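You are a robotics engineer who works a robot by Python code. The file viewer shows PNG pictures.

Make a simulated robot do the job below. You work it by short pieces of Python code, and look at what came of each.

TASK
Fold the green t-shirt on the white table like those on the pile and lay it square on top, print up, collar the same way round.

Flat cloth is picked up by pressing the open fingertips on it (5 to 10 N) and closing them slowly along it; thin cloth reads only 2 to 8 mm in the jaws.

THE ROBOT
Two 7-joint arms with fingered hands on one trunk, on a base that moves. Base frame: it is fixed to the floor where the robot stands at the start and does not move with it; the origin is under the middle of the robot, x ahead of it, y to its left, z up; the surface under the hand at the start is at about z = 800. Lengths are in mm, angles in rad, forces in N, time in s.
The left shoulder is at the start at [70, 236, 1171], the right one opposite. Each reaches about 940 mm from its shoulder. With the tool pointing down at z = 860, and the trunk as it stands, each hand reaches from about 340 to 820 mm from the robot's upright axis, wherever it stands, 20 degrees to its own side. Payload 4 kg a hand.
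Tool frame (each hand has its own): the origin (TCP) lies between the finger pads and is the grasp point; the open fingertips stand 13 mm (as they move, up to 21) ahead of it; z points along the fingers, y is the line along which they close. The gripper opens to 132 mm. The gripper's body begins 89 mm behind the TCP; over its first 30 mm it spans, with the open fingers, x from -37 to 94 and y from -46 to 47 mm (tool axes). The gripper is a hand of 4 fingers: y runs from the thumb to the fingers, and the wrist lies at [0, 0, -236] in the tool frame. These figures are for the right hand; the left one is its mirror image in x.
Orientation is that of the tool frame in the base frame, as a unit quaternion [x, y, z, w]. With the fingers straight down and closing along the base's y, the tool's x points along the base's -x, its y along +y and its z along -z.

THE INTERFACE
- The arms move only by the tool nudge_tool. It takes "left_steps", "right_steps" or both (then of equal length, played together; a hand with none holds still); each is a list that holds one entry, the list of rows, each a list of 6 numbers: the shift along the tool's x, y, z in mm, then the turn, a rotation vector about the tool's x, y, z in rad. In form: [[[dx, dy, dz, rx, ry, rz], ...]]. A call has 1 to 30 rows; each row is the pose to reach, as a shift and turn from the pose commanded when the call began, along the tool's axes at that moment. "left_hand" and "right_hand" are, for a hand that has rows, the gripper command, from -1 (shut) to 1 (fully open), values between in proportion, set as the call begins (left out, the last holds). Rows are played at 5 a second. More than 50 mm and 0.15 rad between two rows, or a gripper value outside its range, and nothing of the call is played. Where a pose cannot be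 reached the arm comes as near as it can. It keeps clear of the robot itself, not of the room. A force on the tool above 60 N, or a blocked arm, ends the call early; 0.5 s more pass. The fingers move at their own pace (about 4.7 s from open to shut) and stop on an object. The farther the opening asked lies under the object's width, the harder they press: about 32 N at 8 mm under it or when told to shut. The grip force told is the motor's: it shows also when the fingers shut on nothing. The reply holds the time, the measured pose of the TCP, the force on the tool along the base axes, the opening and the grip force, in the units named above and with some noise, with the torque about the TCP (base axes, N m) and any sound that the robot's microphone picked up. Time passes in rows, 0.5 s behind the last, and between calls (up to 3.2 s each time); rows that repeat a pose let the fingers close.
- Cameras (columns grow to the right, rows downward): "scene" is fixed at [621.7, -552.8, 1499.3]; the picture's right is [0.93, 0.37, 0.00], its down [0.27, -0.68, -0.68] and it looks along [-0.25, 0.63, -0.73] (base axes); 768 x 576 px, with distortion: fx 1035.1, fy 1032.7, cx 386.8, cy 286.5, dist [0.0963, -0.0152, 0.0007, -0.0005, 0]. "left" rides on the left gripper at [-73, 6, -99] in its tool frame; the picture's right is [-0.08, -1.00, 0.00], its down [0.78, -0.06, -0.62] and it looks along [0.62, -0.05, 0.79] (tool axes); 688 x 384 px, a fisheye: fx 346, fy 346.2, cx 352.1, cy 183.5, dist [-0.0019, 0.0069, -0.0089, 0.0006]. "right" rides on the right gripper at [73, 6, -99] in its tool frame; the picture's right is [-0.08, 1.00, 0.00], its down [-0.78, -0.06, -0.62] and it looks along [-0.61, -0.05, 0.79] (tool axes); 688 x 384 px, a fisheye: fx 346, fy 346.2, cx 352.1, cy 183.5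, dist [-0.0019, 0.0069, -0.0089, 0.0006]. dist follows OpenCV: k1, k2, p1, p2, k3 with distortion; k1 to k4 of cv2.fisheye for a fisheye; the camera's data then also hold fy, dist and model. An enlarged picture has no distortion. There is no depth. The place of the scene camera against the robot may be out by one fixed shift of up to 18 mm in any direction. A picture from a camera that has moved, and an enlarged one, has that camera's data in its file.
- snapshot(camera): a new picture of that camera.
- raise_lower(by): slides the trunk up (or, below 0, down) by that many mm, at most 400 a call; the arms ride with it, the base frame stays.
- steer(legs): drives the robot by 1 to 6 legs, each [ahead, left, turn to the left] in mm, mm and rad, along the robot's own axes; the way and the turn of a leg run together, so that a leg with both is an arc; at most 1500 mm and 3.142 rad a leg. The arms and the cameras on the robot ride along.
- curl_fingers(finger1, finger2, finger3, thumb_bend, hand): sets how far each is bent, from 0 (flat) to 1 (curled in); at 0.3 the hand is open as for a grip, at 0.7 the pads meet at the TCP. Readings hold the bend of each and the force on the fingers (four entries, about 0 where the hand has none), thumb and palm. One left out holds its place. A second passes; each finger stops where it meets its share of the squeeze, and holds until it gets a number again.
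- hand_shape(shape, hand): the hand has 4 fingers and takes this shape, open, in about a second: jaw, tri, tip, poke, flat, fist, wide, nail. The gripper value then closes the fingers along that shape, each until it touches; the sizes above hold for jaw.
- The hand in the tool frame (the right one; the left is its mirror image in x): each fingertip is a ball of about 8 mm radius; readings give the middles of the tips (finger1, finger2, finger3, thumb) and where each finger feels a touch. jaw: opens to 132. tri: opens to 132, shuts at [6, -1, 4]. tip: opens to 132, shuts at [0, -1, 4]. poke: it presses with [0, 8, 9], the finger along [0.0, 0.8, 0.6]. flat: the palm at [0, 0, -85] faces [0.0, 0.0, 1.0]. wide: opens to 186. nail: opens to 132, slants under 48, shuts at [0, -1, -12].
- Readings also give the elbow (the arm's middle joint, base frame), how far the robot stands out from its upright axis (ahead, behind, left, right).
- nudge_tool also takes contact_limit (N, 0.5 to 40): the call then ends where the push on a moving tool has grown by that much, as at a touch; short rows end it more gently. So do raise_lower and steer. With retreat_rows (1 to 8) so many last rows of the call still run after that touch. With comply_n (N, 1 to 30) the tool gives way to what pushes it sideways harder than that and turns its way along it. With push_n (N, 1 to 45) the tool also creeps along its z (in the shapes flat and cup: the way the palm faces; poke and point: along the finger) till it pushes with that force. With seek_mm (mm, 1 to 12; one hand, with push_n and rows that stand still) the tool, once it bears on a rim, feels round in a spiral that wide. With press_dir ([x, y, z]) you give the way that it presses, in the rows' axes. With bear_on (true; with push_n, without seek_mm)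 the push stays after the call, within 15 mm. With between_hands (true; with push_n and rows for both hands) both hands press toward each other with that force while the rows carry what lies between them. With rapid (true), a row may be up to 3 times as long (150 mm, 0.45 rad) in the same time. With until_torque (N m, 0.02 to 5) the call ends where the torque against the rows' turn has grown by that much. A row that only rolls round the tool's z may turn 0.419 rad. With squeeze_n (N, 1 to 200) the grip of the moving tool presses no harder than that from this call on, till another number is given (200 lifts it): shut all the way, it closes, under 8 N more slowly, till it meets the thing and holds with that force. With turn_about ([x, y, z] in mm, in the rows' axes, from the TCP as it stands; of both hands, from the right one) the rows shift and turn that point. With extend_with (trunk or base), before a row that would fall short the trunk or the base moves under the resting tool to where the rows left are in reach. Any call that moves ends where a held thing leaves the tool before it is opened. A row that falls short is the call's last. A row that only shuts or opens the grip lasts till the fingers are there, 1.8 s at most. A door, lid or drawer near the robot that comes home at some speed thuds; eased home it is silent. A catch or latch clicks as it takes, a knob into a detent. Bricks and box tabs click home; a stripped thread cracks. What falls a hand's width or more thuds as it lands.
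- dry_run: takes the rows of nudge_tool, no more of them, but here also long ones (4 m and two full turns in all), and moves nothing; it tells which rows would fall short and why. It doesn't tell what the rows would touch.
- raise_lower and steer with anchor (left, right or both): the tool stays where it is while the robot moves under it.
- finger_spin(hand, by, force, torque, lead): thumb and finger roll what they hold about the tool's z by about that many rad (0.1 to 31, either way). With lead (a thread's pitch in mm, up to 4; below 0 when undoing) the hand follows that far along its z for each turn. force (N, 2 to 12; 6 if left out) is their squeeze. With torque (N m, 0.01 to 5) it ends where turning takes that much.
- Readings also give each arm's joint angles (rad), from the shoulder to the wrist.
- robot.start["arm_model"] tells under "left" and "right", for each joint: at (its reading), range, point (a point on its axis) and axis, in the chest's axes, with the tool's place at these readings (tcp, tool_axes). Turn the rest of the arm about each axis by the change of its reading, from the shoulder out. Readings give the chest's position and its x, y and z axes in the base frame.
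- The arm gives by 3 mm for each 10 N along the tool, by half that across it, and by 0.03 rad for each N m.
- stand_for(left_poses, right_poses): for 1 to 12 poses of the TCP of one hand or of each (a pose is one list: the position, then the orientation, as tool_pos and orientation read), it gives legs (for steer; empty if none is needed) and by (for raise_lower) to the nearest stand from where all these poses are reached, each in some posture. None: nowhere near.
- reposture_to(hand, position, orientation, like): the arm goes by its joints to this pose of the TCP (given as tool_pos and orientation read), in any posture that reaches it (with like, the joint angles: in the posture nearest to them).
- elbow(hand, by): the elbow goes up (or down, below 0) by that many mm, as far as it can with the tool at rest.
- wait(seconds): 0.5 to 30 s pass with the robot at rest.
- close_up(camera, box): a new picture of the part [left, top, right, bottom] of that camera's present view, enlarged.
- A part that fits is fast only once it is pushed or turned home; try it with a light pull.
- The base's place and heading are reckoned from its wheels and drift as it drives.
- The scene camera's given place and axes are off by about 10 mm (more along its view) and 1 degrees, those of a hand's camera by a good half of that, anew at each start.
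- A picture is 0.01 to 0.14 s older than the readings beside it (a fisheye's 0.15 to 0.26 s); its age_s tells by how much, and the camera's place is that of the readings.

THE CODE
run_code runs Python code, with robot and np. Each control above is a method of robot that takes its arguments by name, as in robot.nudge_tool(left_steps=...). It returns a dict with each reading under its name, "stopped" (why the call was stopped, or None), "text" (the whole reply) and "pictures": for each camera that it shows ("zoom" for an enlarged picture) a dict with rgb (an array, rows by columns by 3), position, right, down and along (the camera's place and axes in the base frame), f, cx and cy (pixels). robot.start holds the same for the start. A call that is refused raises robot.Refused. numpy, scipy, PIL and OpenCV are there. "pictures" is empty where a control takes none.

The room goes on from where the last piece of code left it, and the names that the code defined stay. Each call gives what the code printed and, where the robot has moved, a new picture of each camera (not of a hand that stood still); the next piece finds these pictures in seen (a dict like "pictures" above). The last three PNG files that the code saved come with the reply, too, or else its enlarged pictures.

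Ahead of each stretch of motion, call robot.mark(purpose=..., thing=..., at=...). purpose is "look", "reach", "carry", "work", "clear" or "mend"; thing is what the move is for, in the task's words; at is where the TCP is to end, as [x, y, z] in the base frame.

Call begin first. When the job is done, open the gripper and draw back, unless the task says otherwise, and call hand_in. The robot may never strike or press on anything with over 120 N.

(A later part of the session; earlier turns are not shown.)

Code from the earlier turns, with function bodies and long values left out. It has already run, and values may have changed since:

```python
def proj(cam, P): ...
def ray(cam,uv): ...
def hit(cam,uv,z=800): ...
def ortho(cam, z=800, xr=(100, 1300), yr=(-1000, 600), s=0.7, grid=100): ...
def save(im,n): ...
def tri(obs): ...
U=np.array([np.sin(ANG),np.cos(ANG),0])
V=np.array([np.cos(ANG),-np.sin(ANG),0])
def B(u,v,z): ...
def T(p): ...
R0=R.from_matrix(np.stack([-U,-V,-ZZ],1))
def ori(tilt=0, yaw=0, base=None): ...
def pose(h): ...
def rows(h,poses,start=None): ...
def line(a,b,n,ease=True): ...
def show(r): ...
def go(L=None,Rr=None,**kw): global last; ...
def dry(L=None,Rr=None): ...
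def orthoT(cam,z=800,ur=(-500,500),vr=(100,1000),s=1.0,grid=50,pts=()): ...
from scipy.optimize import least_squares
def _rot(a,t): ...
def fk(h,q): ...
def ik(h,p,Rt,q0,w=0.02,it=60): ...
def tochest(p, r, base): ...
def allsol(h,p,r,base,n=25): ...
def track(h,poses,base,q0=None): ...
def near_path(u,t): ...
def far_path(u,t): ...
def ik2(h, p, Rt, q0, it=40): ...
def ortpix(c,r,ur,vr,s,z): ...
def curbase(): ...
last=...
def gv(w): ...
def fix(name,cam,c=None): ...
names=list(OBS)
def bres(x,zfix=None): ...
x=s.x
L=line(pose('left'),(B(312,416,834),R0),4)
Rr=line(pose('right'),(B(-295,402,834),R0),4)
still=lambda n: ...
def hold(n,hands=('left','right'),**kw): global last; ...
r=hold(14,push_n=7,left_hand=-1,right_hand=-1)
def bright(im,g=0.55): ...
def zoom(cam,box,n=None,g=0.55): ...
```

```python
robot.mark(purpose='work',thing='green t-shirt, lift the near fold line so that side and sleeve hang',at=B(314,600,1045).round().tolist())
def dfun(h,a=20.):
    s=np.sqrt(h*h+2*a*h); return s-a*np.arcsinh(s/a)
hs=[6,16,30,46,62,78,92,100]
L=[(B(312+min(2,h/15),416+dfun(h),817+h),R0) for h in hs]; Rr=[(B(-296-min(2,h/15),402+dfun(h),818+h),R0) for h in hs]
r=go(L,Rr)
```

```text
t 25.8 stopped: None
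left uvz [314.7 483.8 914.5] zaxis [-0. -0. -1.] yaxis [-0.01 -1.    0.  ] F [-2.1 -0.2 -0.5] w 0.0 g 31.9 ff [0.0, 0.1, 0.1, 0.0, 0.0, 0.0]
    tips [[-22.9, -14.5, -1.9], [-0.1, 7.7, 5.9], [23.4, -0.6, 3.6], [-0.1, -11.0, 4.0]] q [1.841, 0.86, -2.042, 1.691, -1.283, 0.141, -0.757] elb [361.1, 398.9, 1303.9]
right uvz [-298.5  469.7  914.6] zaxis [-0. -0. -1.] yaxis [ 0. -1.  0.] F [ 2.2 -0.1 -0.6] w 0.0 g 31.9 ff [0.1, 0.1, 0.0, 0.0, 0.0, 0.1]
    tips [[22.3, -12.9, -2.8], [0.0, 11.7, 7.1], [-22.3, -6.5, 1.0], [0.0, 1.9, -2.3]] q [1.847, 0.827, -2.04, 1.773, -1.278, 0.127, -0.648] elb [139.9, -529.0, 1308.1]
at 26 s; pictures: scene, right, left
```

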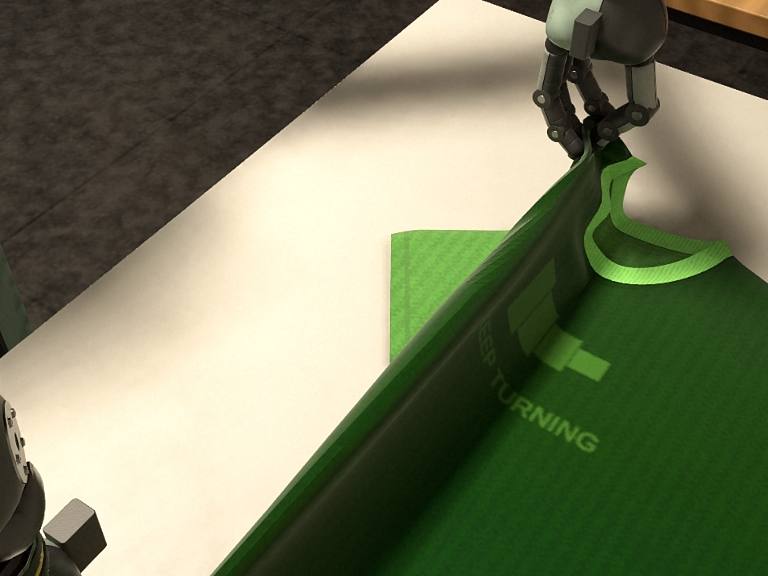

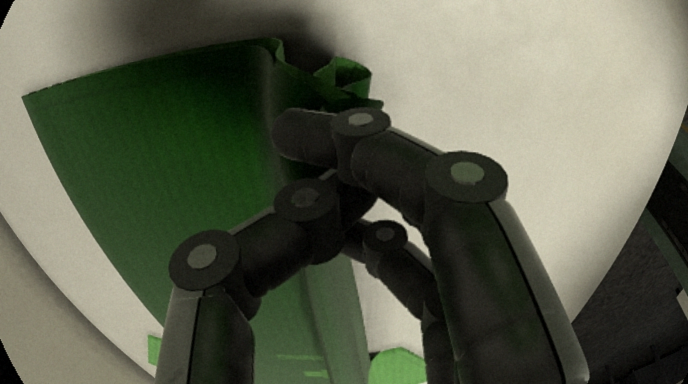

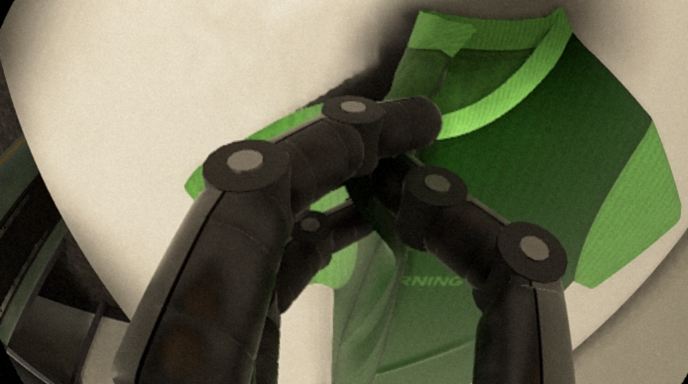

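```python
hs=[110,126,144,162,180,198,214,226,232]
L=[(B(314.5,416+dfun(h),817+h),R0) for h in hs]; Rr=[(B(-298.5,402+dfun(h),818+h),R0) for h in hs]
d=dry(L,Rr)
if 'short' not in d['text']: r=go(L,Rr)
```

```text
every row is in reach
left fingertips at the last pose, as now bent (base frame): [[679.0, 180.0, 1050.0], [652.0, 163.0, 1042.0], [655.0, 138.0, 1044.0], [670.0, 158.0, 1045.0]]
right fingertips at the last pose, as now bent (base frame): [[509.0, -457.0, 1053.0], [490.0, -429.0, 1042.0], [513.0, -411.0, 1048.0], [498.0, -431.0, 1051.0]]
t 29.1 stopped: None
left uvz [ 312.7  603.3 1048.3] zaxis [ 0.  0. -1.] yaxis [ 0. -1. -0.] F [-2.4 -0.1 -0.5] w 0.0 g 32.4 ff [0.0, 0.0, 0.0, 0.1, 0.0, 0.0]
    tips [[-22.9, -15.2, -1.8], [-0.1, 7.7, 5.9], [23.4, -0.6, 3.6], [0.2, -10.9, 2.4]] q [2.046, 0.459, -2.258, 1.059, -1.379, 0.585, -1.063] elb [384.9, 276.0, 1378.9]
right uvz [-299.   589.7 1050.4] zaxis [ 0.  0. -1.] yaxis [ 0. -1. -0.] F [ 2.5  0.  -0.9] w 0.0 g 31.4 ff [0.0, 0.0, 0.0, 0.0, 0.1, 0.0]
    tips [[23.1, -15.4, -3.1], [-0.2, 11.5, 8.6], [-23.3, -7.1, 1.9], [-0.2, 2.5, 0.3]] q [2.077, 0.475, -2.231, 1.189, -1.354, 0.564, -0.941] elb [203.0, -441.0, 1387.9]
at 29 s; pictures: scene, right, left
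```

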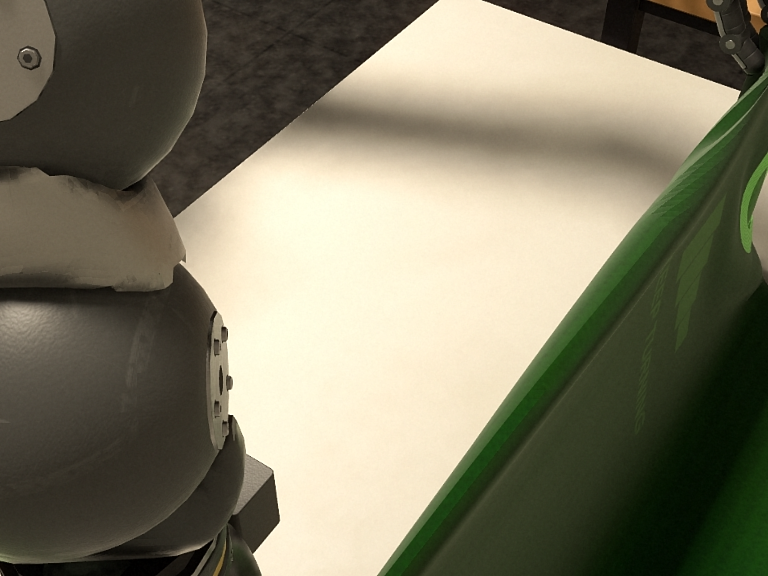

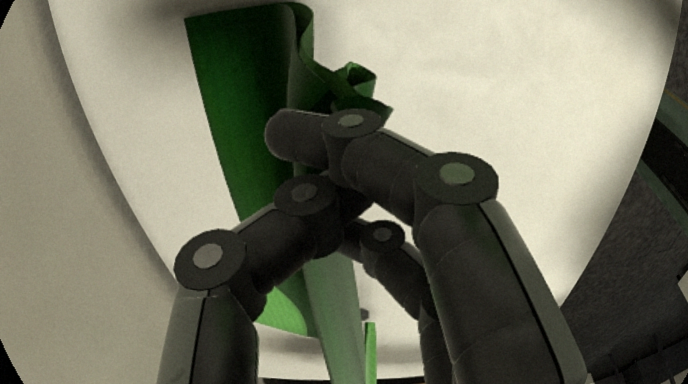

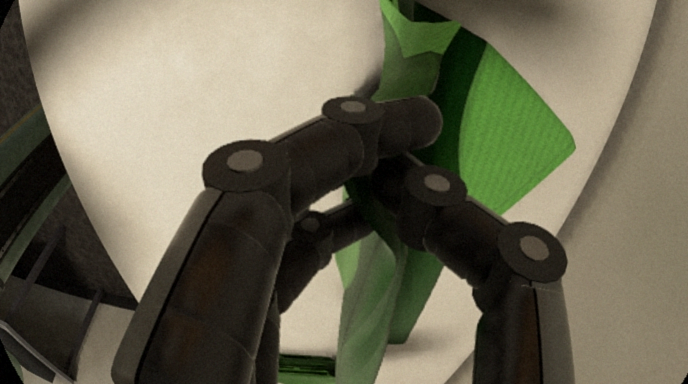

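```python
zr=zoom('right',[300,270,420,384],'a.png'); zl=zoom('left',[290,200,450,384],'b.png'); z3=zoom('right',[250,0,420,140],'c.png');
```

```text
at 30 s; pictures: a.png, b.png, c.png
```

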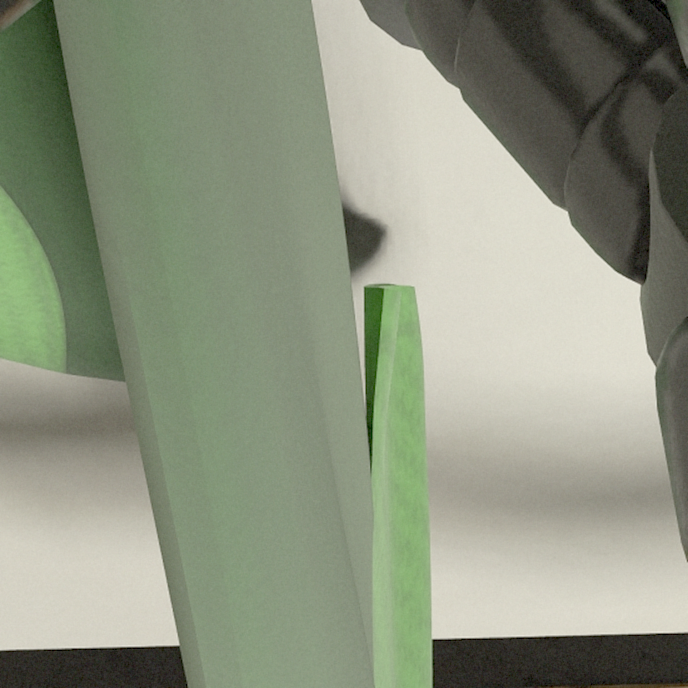

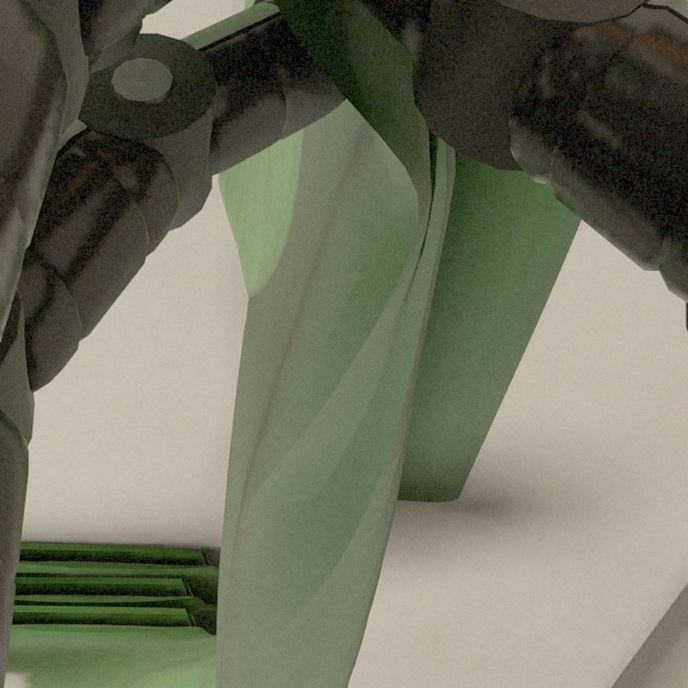

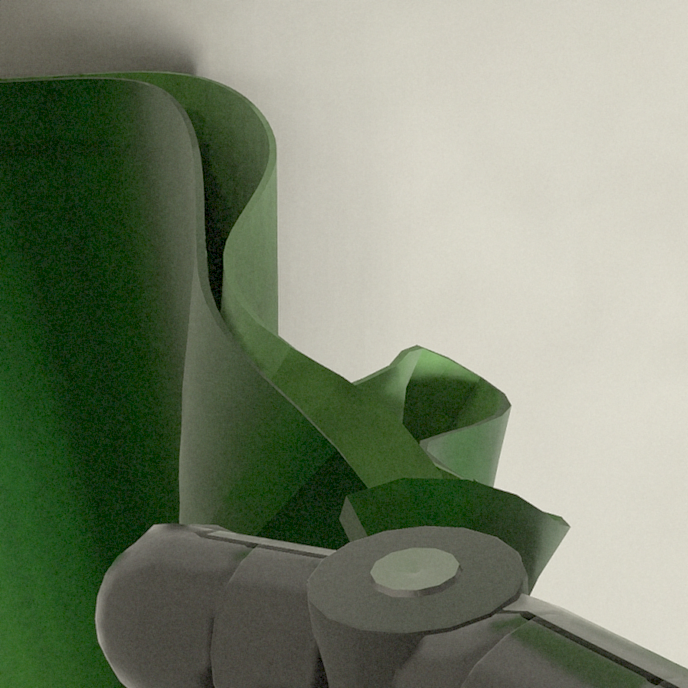

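```python
c=fix('right',zr); w=ray(c,(390,287)); t=(210-c['position']@U)/(w@U); print('sleeve tip',T(c['position']+t*w).round())
from scipy.interpolate import PchipInterpolator
def resample(way,n,ease=0.5):
    way=np.array(way,float); s=np.r_[0,np.cumsum(np.linalg.norm(np.diff(way[:,:2],axis=0),axis=1))]
    f=PchipInterpolator(s,way); t=np.arange(1,n+1)/n; t=(1-ease)*t+ease*(t*t*(3-2*t)); return f(t*s[-1])
#      d    h   tilt
way=[(188,232,0),(184,200,0.02),(150,160,0.08),(105,118,0.14),(62,80,0.2),(15,48,0.25),(-35,27,0.25),(-85,16,0.25)]
W=resample(way,24)
robot.mark(purpose='work',thing='green t-shirt, lay the near side and sleeve under the body',at=B(314,331,833).round().tolist())
L=[(B(314,416+d,817+h),ori(t)) for d,h,t in W]; Rr=[(B(-298.5,402+d,818+h),ori(t)) for d,h,t in W]
d=dry(L,Rr)
if 'short' not in d['text']: r=go(L,Rr)
```

```text
sleeve tip [210. 603. 835.]
every row is in reach
left fingertips at the last pose, as now bent (base frame): [[415.0, 247.0, 839.0], [389.0, 229.0, 826.0], [392.0, 205.0, 830.0], [406.0, 225.0, 834.0]]
right fingertips at the last pose, as now bent (base frame): [[243.0, -392.0, 840.0], [227.0, -365.0, 822.0], [248.0, -346.0, 833.0], [233.0, -366.0, 833.0]]
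t 35.1 stopped: None
left uvz [314.7 329.5 833.4] zaxis [ 0.    0.24 -0.97] yaxis [ 0.   -0.97 -0.24] F [-2.4  0.3 -0.8] w 0.0 g 32.2 ff [0.1, 0.0, 0.0, 0.0, 0.1, 0.1]
    tips [[-23.1, -15.3, -2.9], [-0.1, 7.7, 5.9], [23.4, -0.6, 3.6], [0.2, -10.9, 2.4]] q [1.703, 1.276, -2.176, 2.33, -1.035, -0.494, -0.644] elb [266.9, 503.9, 1248.1]
right uvz [-299.5  315.6  833.7] zaxis [-0.    0.24 -0.97] yaxis [-0.   -0.97 -0.24] F [ 3.2  0.3 -0.6] w 0.0 g 32.1 ff [0.0, 0.0, 0.0, 0.1, 0.0, 0.0]
    tips [[23.1, -15.4, -3.1], [-0.2, 11.5, 8.6], [-23.2, -7.4, 0.3], [-0.2, 2.5, 0.3]] q [1.656, 1.19, -2.147, 2.391, -1.073, -0.552, -0.497] elb [30.1, -580.0, 1245.1]
at 35 s; pictures: scene, right, left
```

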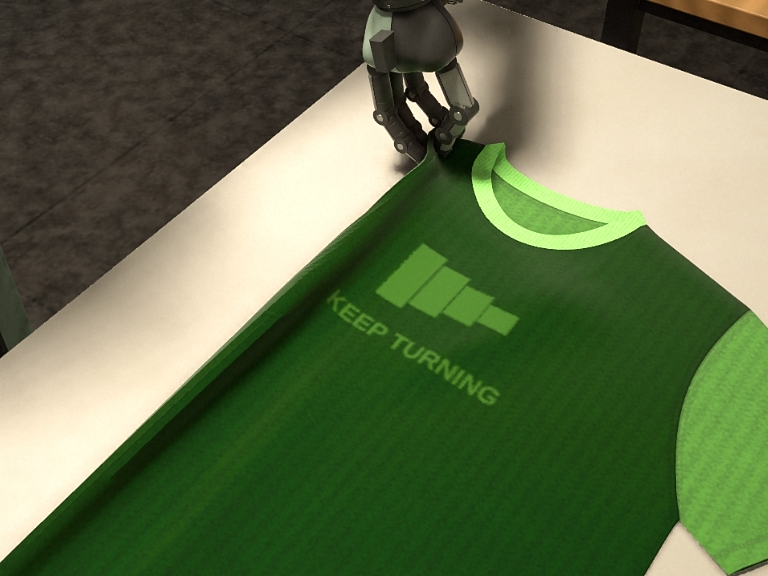

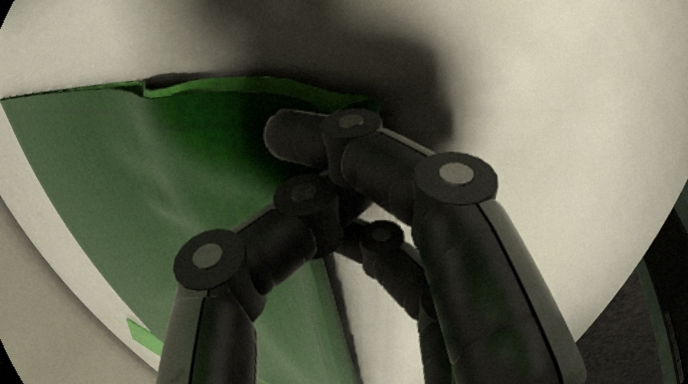

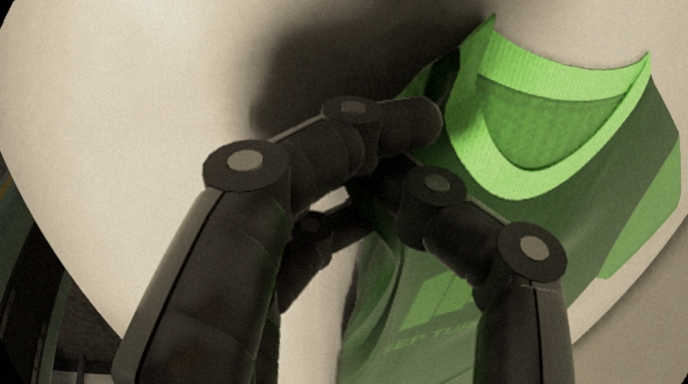

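```python
robot.mark(purpose='clear',thing='green t-shirt, near fold',at=B(314,315,895).round().tolist())
seq=[(-1,0),(-3,0),(-6,0),(-10,1),(-14,2),(-18,3),(-22,5),(-25,9),(-26,18),(-25,32),(-21,48),(-15,62)]
L=[(B(313,330+d,833+h),ori(0.25*(1-max(0,h-9)/80))) for d,h in seq]; Rr=[(B(-297.5,316+d,834+h),ori(0.25*(1-max(0,h-9)/80))) for d,h in seq]
d=dry(L,Rr)
if 'short' not in d['text']: r=go(L,Rr,left_hand=gv(56),right_hand=gv(56))
```

```text
every row is in reach
left fingertips at the last pose, as now bent (base frame): [[400.0, 248.0, 899.0], [373.0, 231.0, 888.0], [377.0, 207.0, 891.0], [392.0, 227.0, 894.0]]
right fingertips at the last pose, as now bent (base frame): [[230.0, -387.0, 900.0], [211.0, -359.0, 886.0], [235.0, -341.0, 895.0], [219.0, -361.0, 896.0]]
t 38.3 stopped: None
left uvz [313.4 314.6 895. ] zaxis [-0.    0.09 -1.  ] yaxis [-0.   -1.   -0.09] F [ 0.   0.  -0.4] w 56.2 g 0.0 ff [0.0, 0.0, 0.1, 0.0, 0.0, 0.0]
    tips [[-23.2, 35.6, 5.0], [0.1, 35.8, 4.5], [22.7, 35.8, 5.5], [-0.5, -37.4, 3.3]] q [1.848, 1.258, -2.058, 2.37, -1.309, -0.178, -0.494] elb [271.9, 498.9, 1272.9]
right uvz [-297.6  301.2  895.7] zaxis [-0.    0.09 -1.  ] yaxis [ 0.   -1.   -0.09] F [ 0.1 -0.8 -0.3] w 55.8 g 0.0 ff [0.1, 0.0, 0.1, 0.1, 0.0, 0.0]
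    tips [[23.6, 35.7, 5.1], [0.3, 36.1, 5.1], [-22.5, 35.5, 5.9], [0.1, -38.2, 3.3]] q [1.84, 1.168, -2.063, 2.44, -1.302, -0.202, -0.34] elb [36.0, -576.9, 1279.0]
at 38 s; pictures: scene, right, left
```

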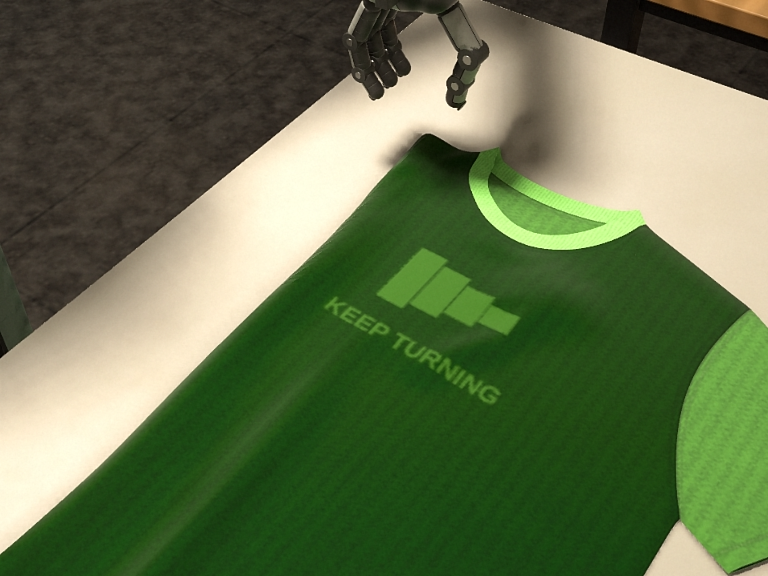

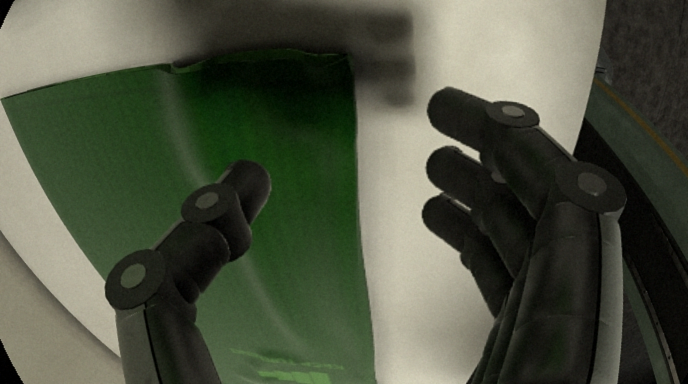

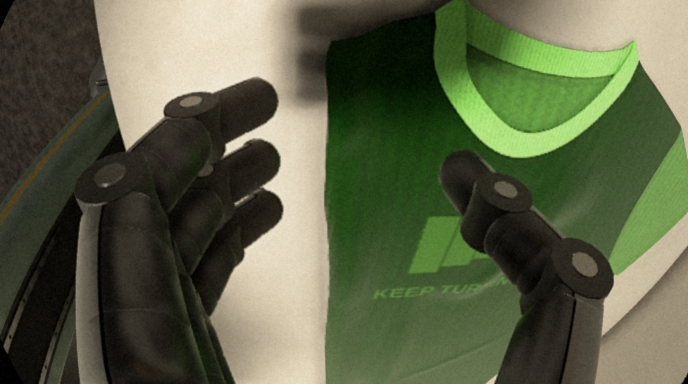

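```python
P5=dict(seen)
s=least_squares(lambda x:bres(x,805),x,loss='soft_l1'); x=s.x
CAL={'left':x[0:6],'right':x[6:12],'scene':x[12:18]}
print({k:v.round(3) for k,v in CAL.items()},'z',x[18],'cost',s.cost)
for i,n in enumerate(names): print(n,T(np.r_[x[19+2*i:21+2*i],0]).round()[:2])
save(orthoT(fix('left',P5['left']),z=808,ur=(50,450),vr=(250,850),s=1.4),'a.png')
save(orthoT(fix('right',P5['right']),z=808,ur=(-420,100),vr=(250,850),s=1.4),'b.png')
save(orthoT(fix('scene',P5['scene']),z=808,ur=(-300,500),vr=(220,850),s=1.2),'c.png')
```

```text
{'left': array([-1.840e+00,  1.518e+00,  7.274e+00, -1.100e-02, -5.000e-03,
        1.500e-02]), 'right': array([-2.510e-01, -2.601e+00,  4.830e+00, -1.000e-03, -4.000e-03,
        1.100e-02]), 'scene': array([ 8.811e+00,  2.891e+00,  9.387e+00, -2.000e-03,  2.000e-02,
        2.400e-02])} z 805.4230240911579 cost 11.088677769130198
hemN [-323.  298.]
hemF [-330.  791.]
tip [209. 175.]
low [ 74. 257.]
pit [ 92. 303.]
sh [320. 348.]
colN [363. 469.]
colFtip [372. 640.]
K [101. 467.]
blk [135. 495.]
lowF [ 62. 849.]
at 38 s; pictures: a.png, b.png, c.png
```

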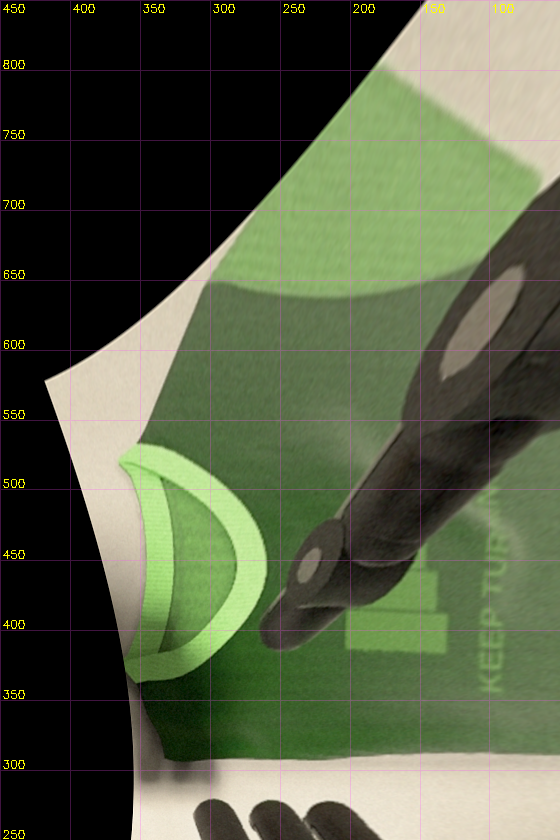

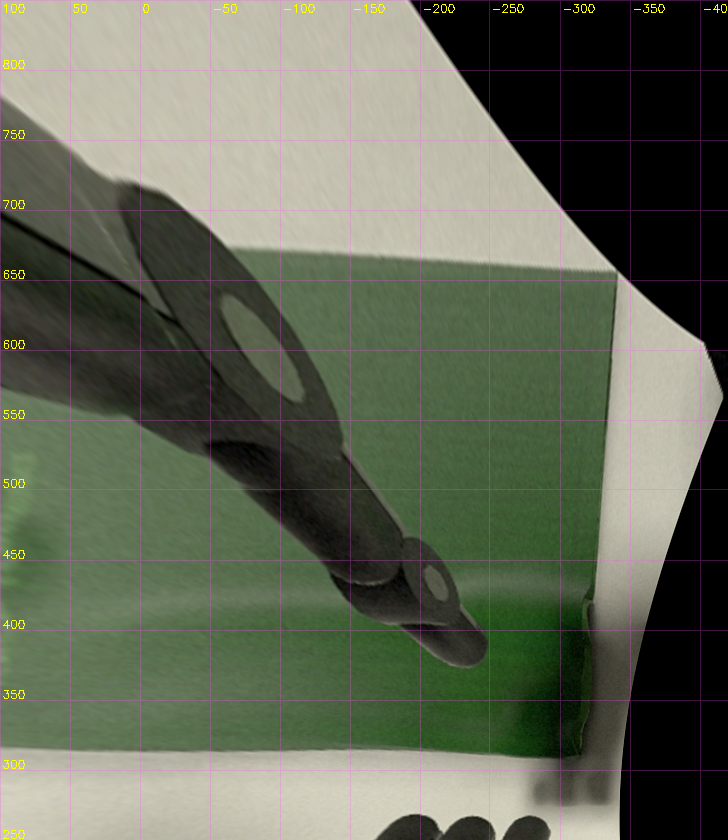

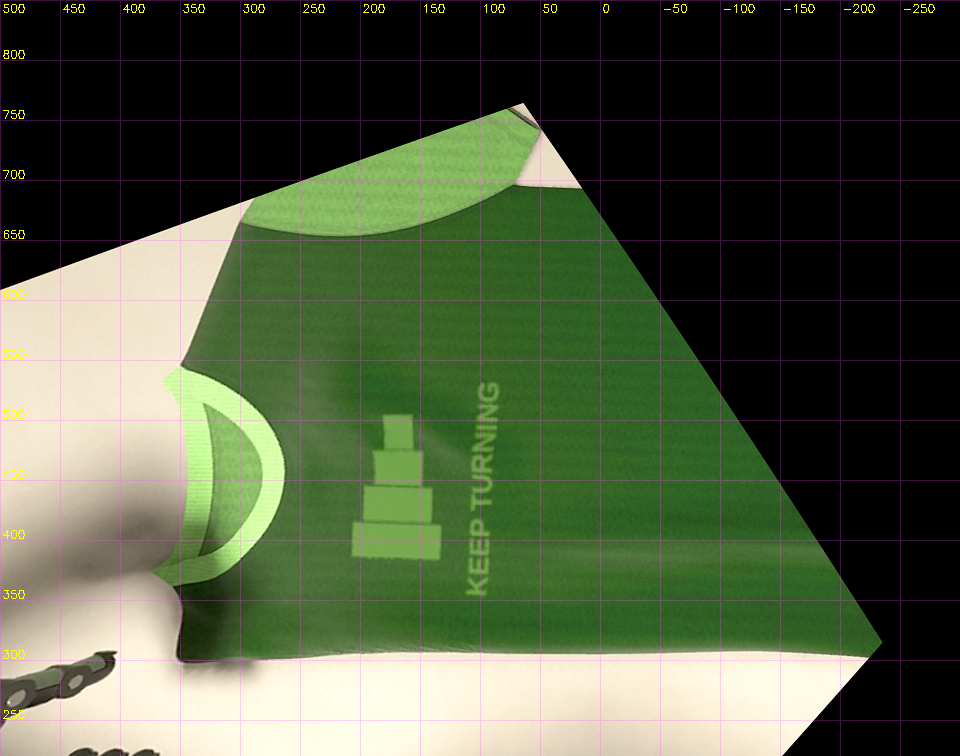

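```python
robot.mark(purpose='reach',thing='green t-shirt, shoulder and hem ends of the far fold line',at=B(297,592,817).round().tolist())
L=line(pose('left'),(B(297,592,872),R0),9); Rr=line(pose('right'),(B(-305,568,872),R0),9)
d=dry(L,Rr)
if 'short' not in d['text']: r=go(L,Rr)
P6=r['pictures']
save(orthoT(fix('left',P6['left']),z=805,ur=(50,450),vr=(250,850),s=1.4,pts=[(297,592),(297,630),(320,556)]),'a.png')
save(orthoT(fix('right',P6['right']),z=805,ur=(-420,100),vr=(250,850),s=1.4,pts=[(-305,568),(-305,606),(-328,532)]),'b.png')
```

```text
every row is in reach
left fingertips at the last pose, as now bent (base frame): [[617.0, 178.0, 868.0], [611.0, 156.0, 868.0], [606.0, 133.0, 867.0], [683.0, 138.0, 870.0]]
right fingertips at the last pose, as now bent (base frame): [[438.0, -445.0, 867.0], [444.0, -423.0, 867.0], [450.0, -401.0, 866.0], [516.0, -441.0, 870.0]]
t 41.3 stopped: None
left uvz [296.8 592.6 872.3] zaxis [ 0.  0. -1.] yaxis [-0. -1. -0.] F [ 0.1 -0.1 -0.2] w 56.2 g 0.1 ff [0.0, 0.0, 0.0, 0.0, 0.1, 0.0]
    tips [[-23.2, 35.6, 5.0], [0.1, 35.8, 4.5], [22.7, 35.8, 5.5], [-0.5, -37.4, 3.3]] q [1.677, 0.538, -2.047, 1.105, -1.222, 0.265, -0.974] elb [406.9, 292.9, 1269.1]
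right uvz [-304.4  568.4  873. ] zaxis [ 0.  0. -1.] yaxis [-0.01 -1.   -0.  ] F [ 0.6 -0.2 -0.6] w 55.8 g 0.0 ff [0.0, 0.1, 0.0, 0.0, 0.1, 0.1]
    tips [[23.6, 35.7, 5.1], [0.3, 36.1, 5.1], [-22.5, 35.5, 5.9], [0.1, -38.2, 3.3]] q [1.709, 0.597, -2.056, 1.265, -1.208, 0.223, -0.892] elb [206.1, -477.9, 1277.2]
Traceback (most recent call last):
  File "code26", line 7, in <module>
    save(orthoT(fix('left',P6['left']),z=805,ur=(50,450),vr=(250,850),s=1.4,pts=[(297,592),(297,630),(320,556)]),'a.png')
                           ~~^^^^^^^^
KeyError: 'left'
at 41 s; pictures: scene, right, left
```

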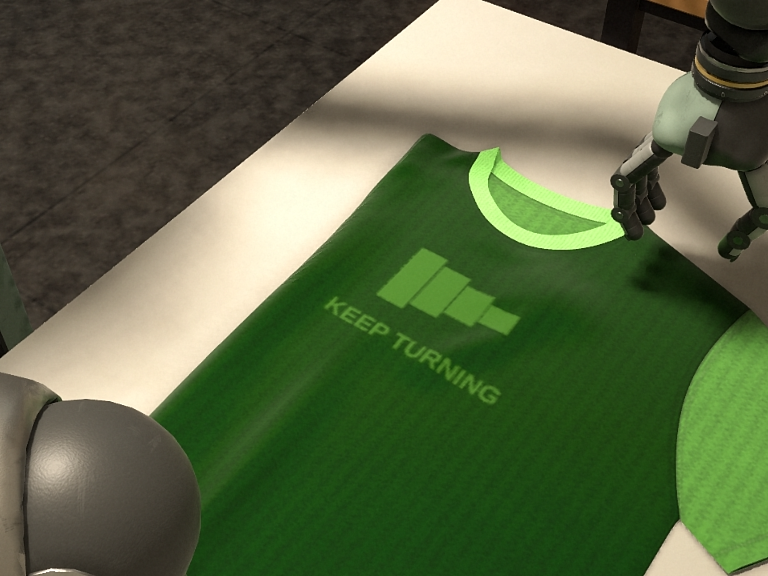

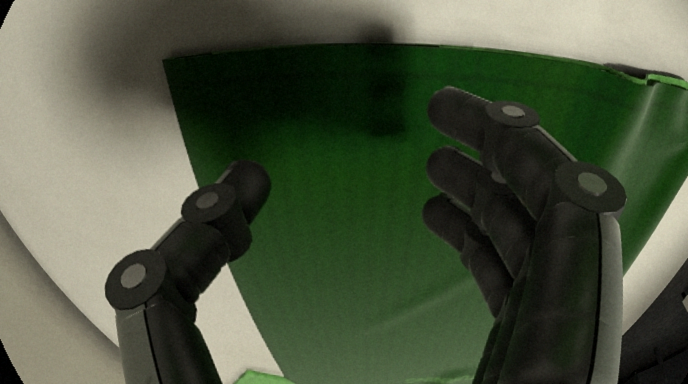

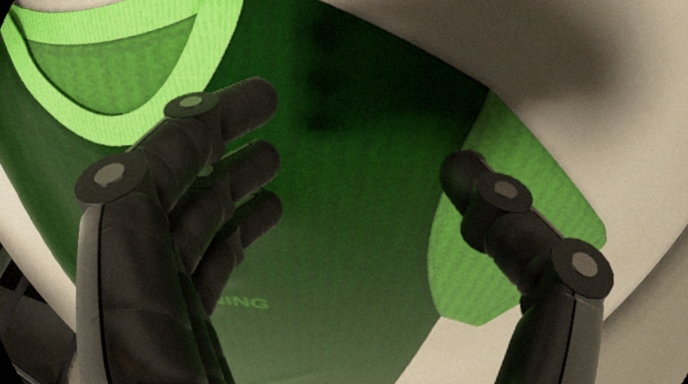

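```python
P6=dict(seen)
save(orthoT(fix('left',P6['left']),z=805,ur=(50,450),vr=(250,850),s=1.4,pts=[(297,592),(297,630),(320,556)]),'a.png')
save(orthoT(fix('right',P6['right']),z=805,ur=(-420,100),vr=(250,850),s=1.4,pts=[(-305,568),(-305,606),(-328,532)]),'b.png')
```

```text
at 41 s; pictures: a.png, b.png
```

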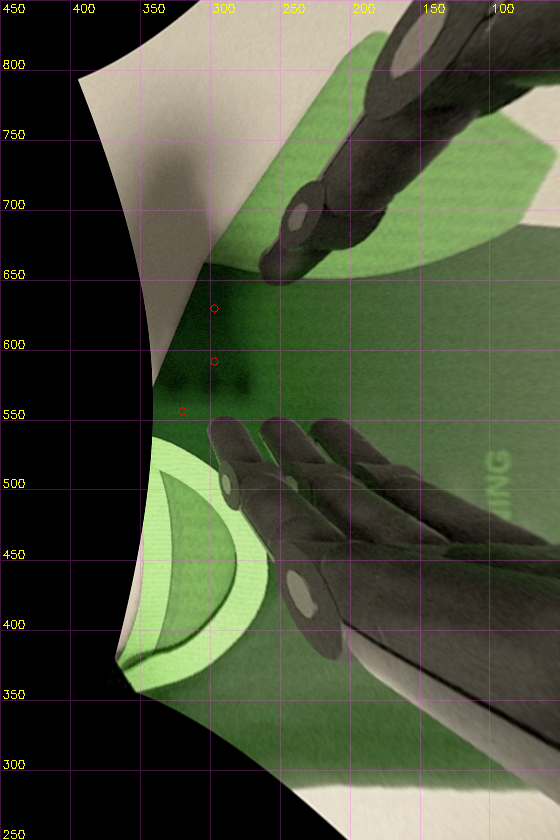

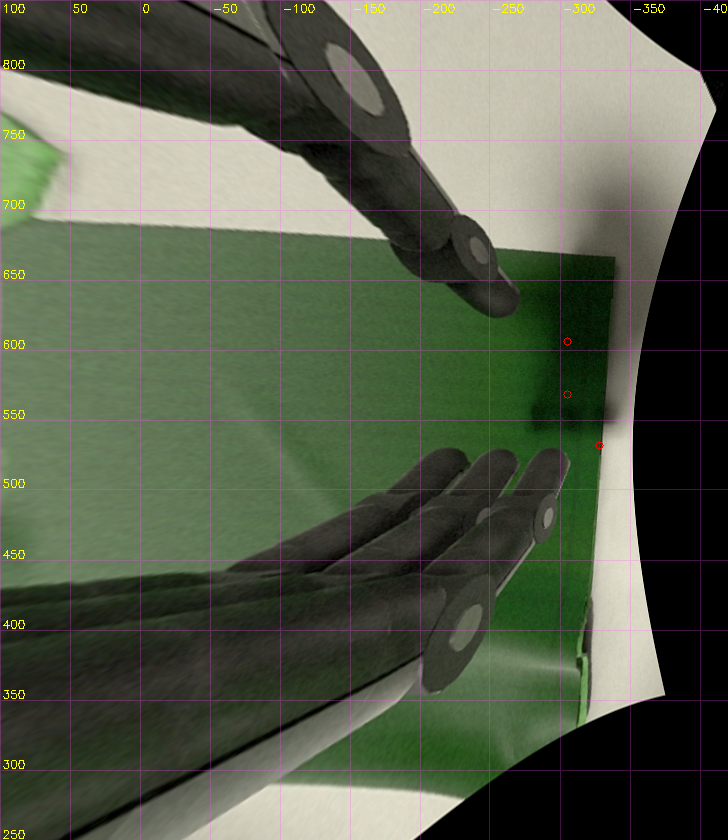

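```python
L=line(pose('left'),(B(299,592,824),R0),4); Rr=line(pose('right'),(B(-298,570,825),R0),4)
r=go(L,Rr)
r=hold(6,push_n=7)
fz=[last[h+'_ft_force'][2] for h in('left','right')]
if min(fz)<4.5: r=hold(4,push_n=7)
st_=[[[0,min(27,2.7*(i+1)),0,0,0,0] for i in range(14)]]   # tool +y is toward the robot
r=robot.nudge_tool(left_steps=st_,right_steps=st_,push_n=7,left_hand=-1,right_hand=-1); last={**last,**r}; show(r)
```

```text
t 43.0 stopped: None
left uvz [299.9 592.4 823.7] zaxis [ 0.  0. -1.] yaxis [ 0.01 -1.    0.  ] F [-0.1 -0.3 -0.1] w 56.2 g 0.0 ff [0.0, 0.0, 0.1, 0.0, 0.0, 0.0]
    tips [[-23.2, 35.6, 5.0], [0.1, 35.8, 4.5], [22.7, 35.8, 5.5], [-0.5, -37.4, 3.3]] q [1.588, 0.51, -2.063, 1.037, -1.15, 0.25, -1.002] elb [408.9, 284.0, 1240.9]
right uvz [-298.5  569.8  824.1] zaxis [ 0.  0. -1.] yaxis [ 0. -1.  0.] F [ 0.3 -0.1 -0.2] w 55.8 g 0.1 ff [0.1, 0.0, 0.0, 0.1, 0.0, 0.0]
    tips [[23.6, 35.7, 5.1], [0.3, 36.1, 5.1], [-22.5, 35.5, 5.9], [0.1, -38.2, 3.3]] q [1.613, 0.559, -2.063, 1.197, -1.138, 0.197, -0.894] elb [217.1, -469.0, 1249.0]
t 44.7 stopped: None
left uvz [299.3 592.  817.1] zaxis [ 0. -0. -1.] yaxis [ 0.01 -1.    0.  ] F [ 0.9 -0.2  7.7] w 56.5 g 0.0 ff [0.0, 0.1, 0.0, 0.0, 0.1, 0.0]
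    tips [[-23.2, 35.6, 5.0], [0.1, 35.8, 4.5], [22.7, 35.8, 5.5], [-0.5, -37.4, 3.3]] q [1.573, 0.494, -2.068, 1.005, -1.143, 0.258, -1.011] elb [410.0, 279.2, 1235.8]
right uvz [-298.4  569.8  818. ] zaxis [ 0. -0. -1.] yaxis [ 0. -1.  0.] F [-0.2 -0.1  6.5] w 56.2 g 0.1 ff [0.0, 0.1, 0.1, 0.0, 0.1, 0.0]
    tips [[23.6, 35.7, 5.1], [0.3, 36.1, 5.1], [-23.2, 36.0, 5.5], [0.1, -38.2, 3.3]] q [1.597, 0.546, -2.065, 1.171, -1.131, 0.204, -0.902] elb [218.9, -465.1, 1243.9]
t 48.0 stopped: None
left uvz [298.6 565.4 817.9] zaxis [-0.  0. -1.] yaxis [ 0.01 -1.   -0.  ] F [-0.3 -0.7  8.3] w 0.0 g 32.1 ff [0.0, 0.0, 0.0, 0.0, 0.0, 0.1]
    tips [[-23.8, 1.0, 4.2], [0.3, 6.8, 5.9], [23.0, 1.0, 4.7], [0.4, -11.0, 3.9]] q [1.587, 0.59, -2.037, 1.189, -1.141, 0.176, -0.944] elb [403.0, 311.1, 1241.0]
right uvz [-298.   543.6  817.9] zaxis [ 0.  0. -1.] yaxis [ 0.01 -1.   -0.  ] F [ 0.9 -0.   5.6] w 0.0 g 31.9 ff [0.1, 0.0, 0.0, 0.0, 0.1, 0.0]
    tips [[22.5, 0.5, 4.4], [0.4, 7.2, 4.8], [-23.3, 1.0, 3.9], [0.4, -11.5, 3.0]] q [1.607, 0.625, -2.046, 1.326, -1.131, 0.133, -0.843] elb [200.9, -485.9, 1247.0]
at 48 s; pictures: scene, right, left
```

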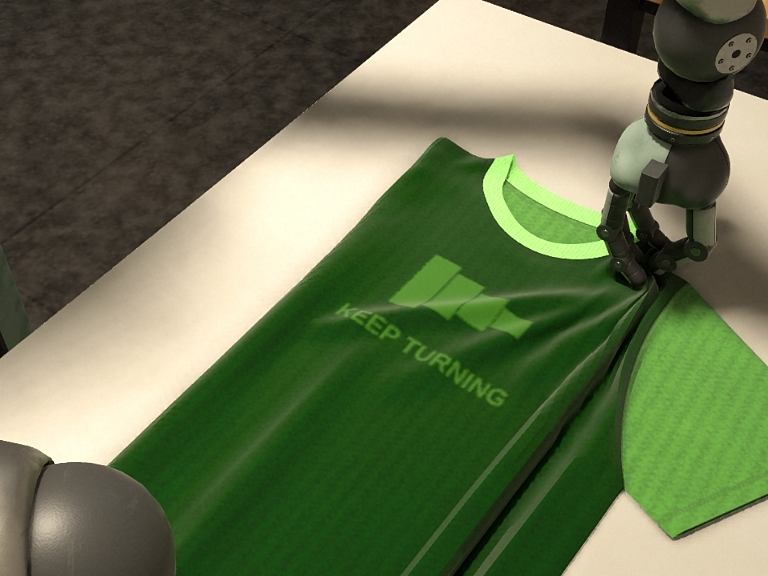

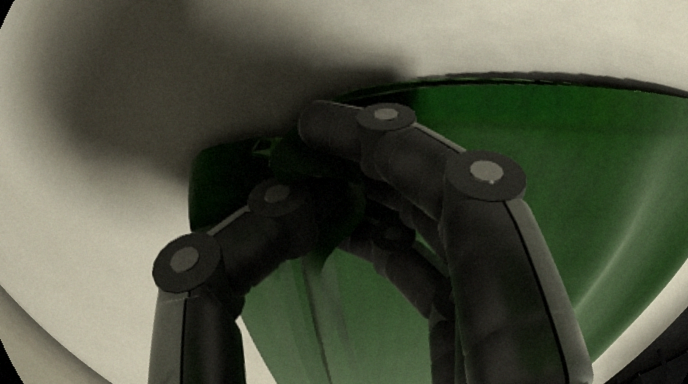

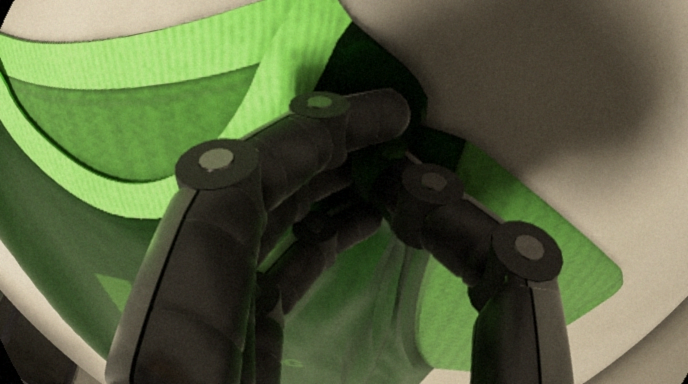

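```python
robot.mark(purpose='work',thing='green t-shirt, lift the far fold line so that side and sleeve hang',at=B(301,370,1040).round().tolist())
hs=[6,16,30,46,63,80,98,116,134,152,170,187,202,214,222]
L=[(B(299+min(3,h/12),565+3-dfun(h,9),817+h),R0) for h in hs]; Rr=[(B(-298-min(3,h/12),543.5+3-dfun(h,9),818+h),R0) for h in hs]
print(T(L[-1][0]),T(Rr[-1][0]))
d=dry(L,Rr)
if 'short' not in d['text']: r=go(L,Rr)
```

```text
[ 302.          372.61703672 1039.        ] [-301.          351.11703672 1040.        ]
every row is in reach
left fingertips at the last pose, as now bent (base frame): [[450.0, 223.0, 1037.0], [425.0, 205.0, 1029.0], [432.0, 180.0, 1032.0], [443.0, 201.0, 1032.0]]
right fingertips at the last pose, as now bent (base frame): [[274.0, -401.0, 1040.0], [260.0, -374.0, 1033.0], [279.0, -355.0, 1037.0], [277.0, -378.0, 1036.0]]
t 52.2 stopped: None
left uvz [ 301.1  372.2 1035.3] zaxis [ 0.01 -0.   -1.  ] yaxis [-0.01 -1.    0.  ] F [-2.6 -0.2 -0.9] w 0.0 g 31.8 ff [0.0, 0.0, 0.0, 0.1, 0.0, 0.0]
    tips [[-22.9, -10.1, -3.4], [0.2, 9.8, 7.3], [23.0, -4.8, 2.8], [-0.1, -6.5, 2.2]] q [2.358, 0.995, -2.22, 2.176, -1.382, 0.349, -0.489] elb [289.9, 450.0, 1387.1]
right uvz [-300.6  351.3 1038.2] zaxis [-0. -0. -1.] yaxis [-0.01 -1.    0.  ] F [ 2.5  0.1 -0.4] w 0.0 g 32.1 ff [0.0, 0.1, 0.1, 0.1, 0.0, 0.0]
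    tips [[23.4, -11.8, -1.9], [0.3, 11.2, 6.6], [-22.9, -5.6, 1.2], [0.5, -6.1, 1.6]] q [2.395, 0.995, -2.22, 2.265, -1.365, 0.365, -0.412] elb [40.1, -546.0, 1393.1]
at 52 s; pictures: scene, right, left
```

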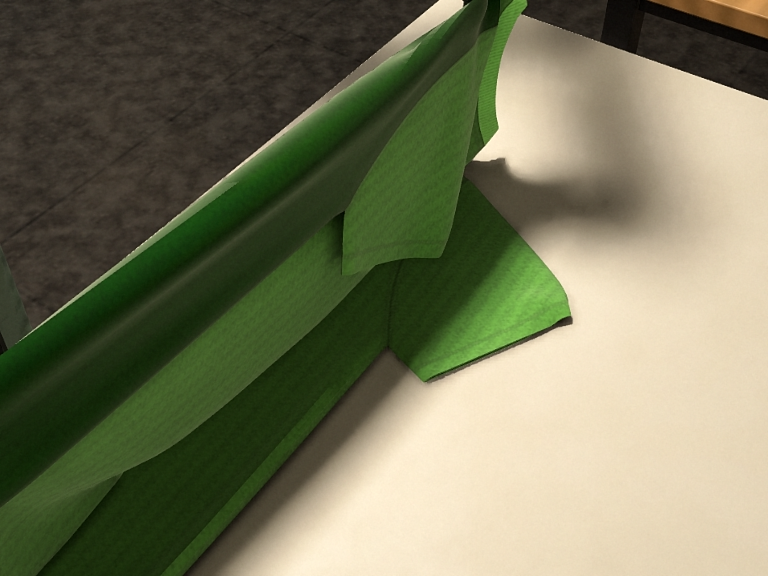

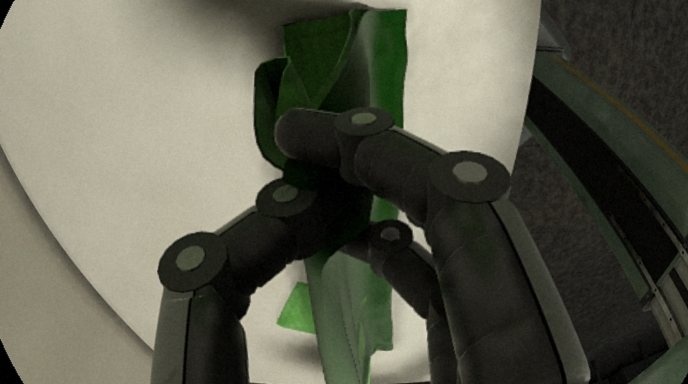

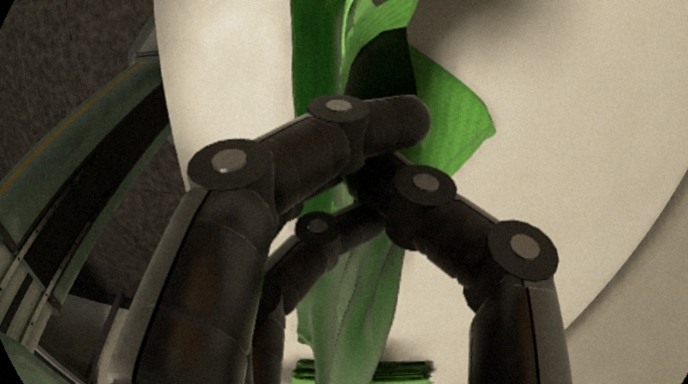

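```python
P7=dict(seen)
c=fix('scene',P7['scene'])
for uv in[(441,257),(343,275)]:
    w=ray(c,uv)
    print([T(c['position']+(vv-c['position']@V)/(w@V)*w).round().tolist() for vv in(370,385,400)])
zoom('right',[230,0,430,190],'a.png',0.45); zoom('scene',[0,240,400,576],'b.png'); save(orthoT(c,z=806,ur=(-300,500),vr=(220,850),s=1.0),'c.png')
```

```text
[[272.0, 370.0, 730.0], [246.0, 385.0, 761.0], [219.0, 400.0, 792.0]]
[[105.0, 370.0, 850.0], [85.0, 385.0, 876.0], [65.0, 400.0, 902.0]]
at 54 s; pictures: a.png, b.png, c.png
```

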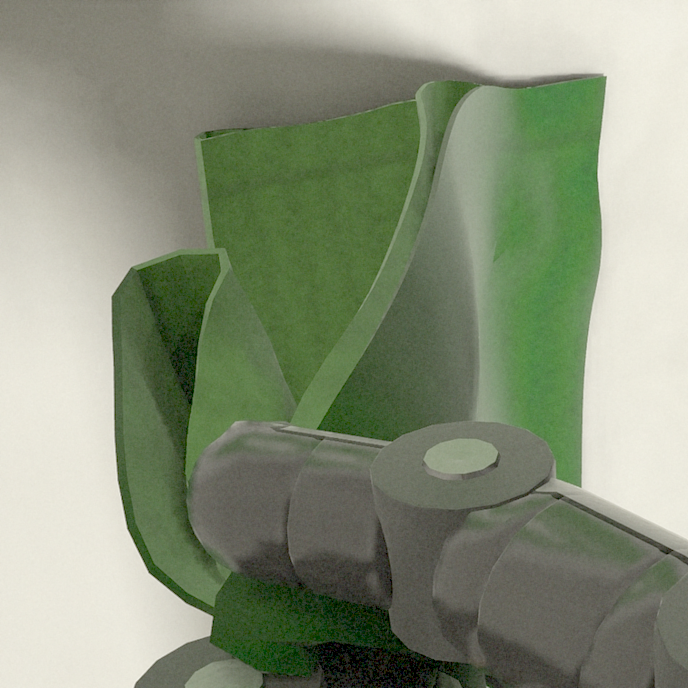

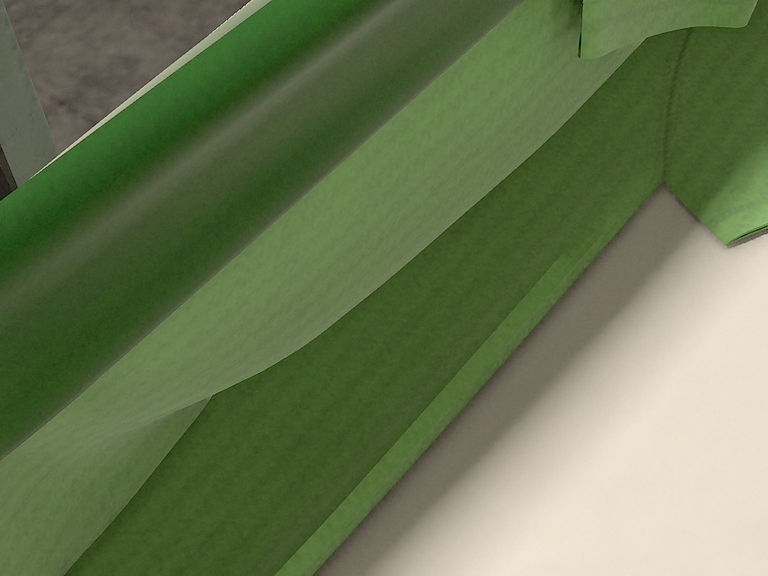

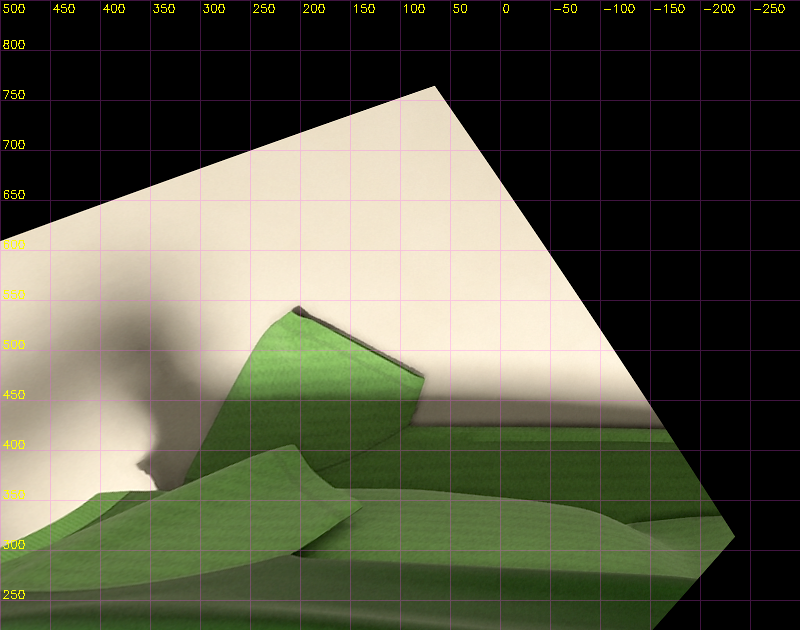

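```python
seq=[(199,229),(205,236),(210,240),(212,241)]
L=[(B(302,568-d,817+h),R0) for d,h in seq]; Rr=[(B(-301,546.5-d,818+h),R0) for d,h in seq]
d=dry(L,Rr)
if 'short' not in d['text']: r=go(L,Rr)
zoom('scene',[300,100,600,400],'b.png');
```

```text
every row is in reach
left fingertips at the last pose, as now bent (base frame): [[434.0, 228.0, 1061.0], [409.0, 210.0, 1051.0], [417.0, 185.0, 1055.0], [425.0, 206.0, 1056.0]]
right fingertips at the last pose, as now bent (base frame): [[259.0, -398.0, 1061.0], [242.0, -370.0, 1053.0], [263.0, -351.0, 1058.0], [259.0, -374.0, 1057.0]]
t 55.3 stopped: None
left uvz [ 300.9  356.7 1058.4] zaxis [-0. -0. -1.] yaxis [ 0. -1.  0.] F [-2.2 -0.4 -0.4] w 0.0 g 31.8 ff [0.1, 0.0, 0.0, 0.1, 0.1, 0.0]
    tips [[-22.9, -10.1, -3.4], [0.2, 9.8, 7.3], [23.0, -4.8, 2.8], [-0.1, -6.5, 2.2]] q [2.478, 1.011, -2.264, 2.225, -1.391, 0.417, -0.485] elb [272.0, 457.8, 1399.9]
right uvz [-300.8  334.7 1059.5] zaxis [ 0.  0. -1.] yaxis [ 0.01 -1.   -0.  ] F [ 2.8 -0.1 -0.9] w 0.0 g 31.8 ff [0.1, 0.0, 0.0, 0.0, 0.1, 0.1]
    tips [[23.4, -11.8, -1.9], [0.3, 11.2, 6.6], [-22.9, -5.6, 1.2], [0.5, -6.1, 1.6]] q [2.52, 1.007, -2.267, 2.321, -1.365, 0.433, -0.374] elb [20.0, -544.1, 1406.0]
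at 56 s; pictures: scene, right, left, b.png
```

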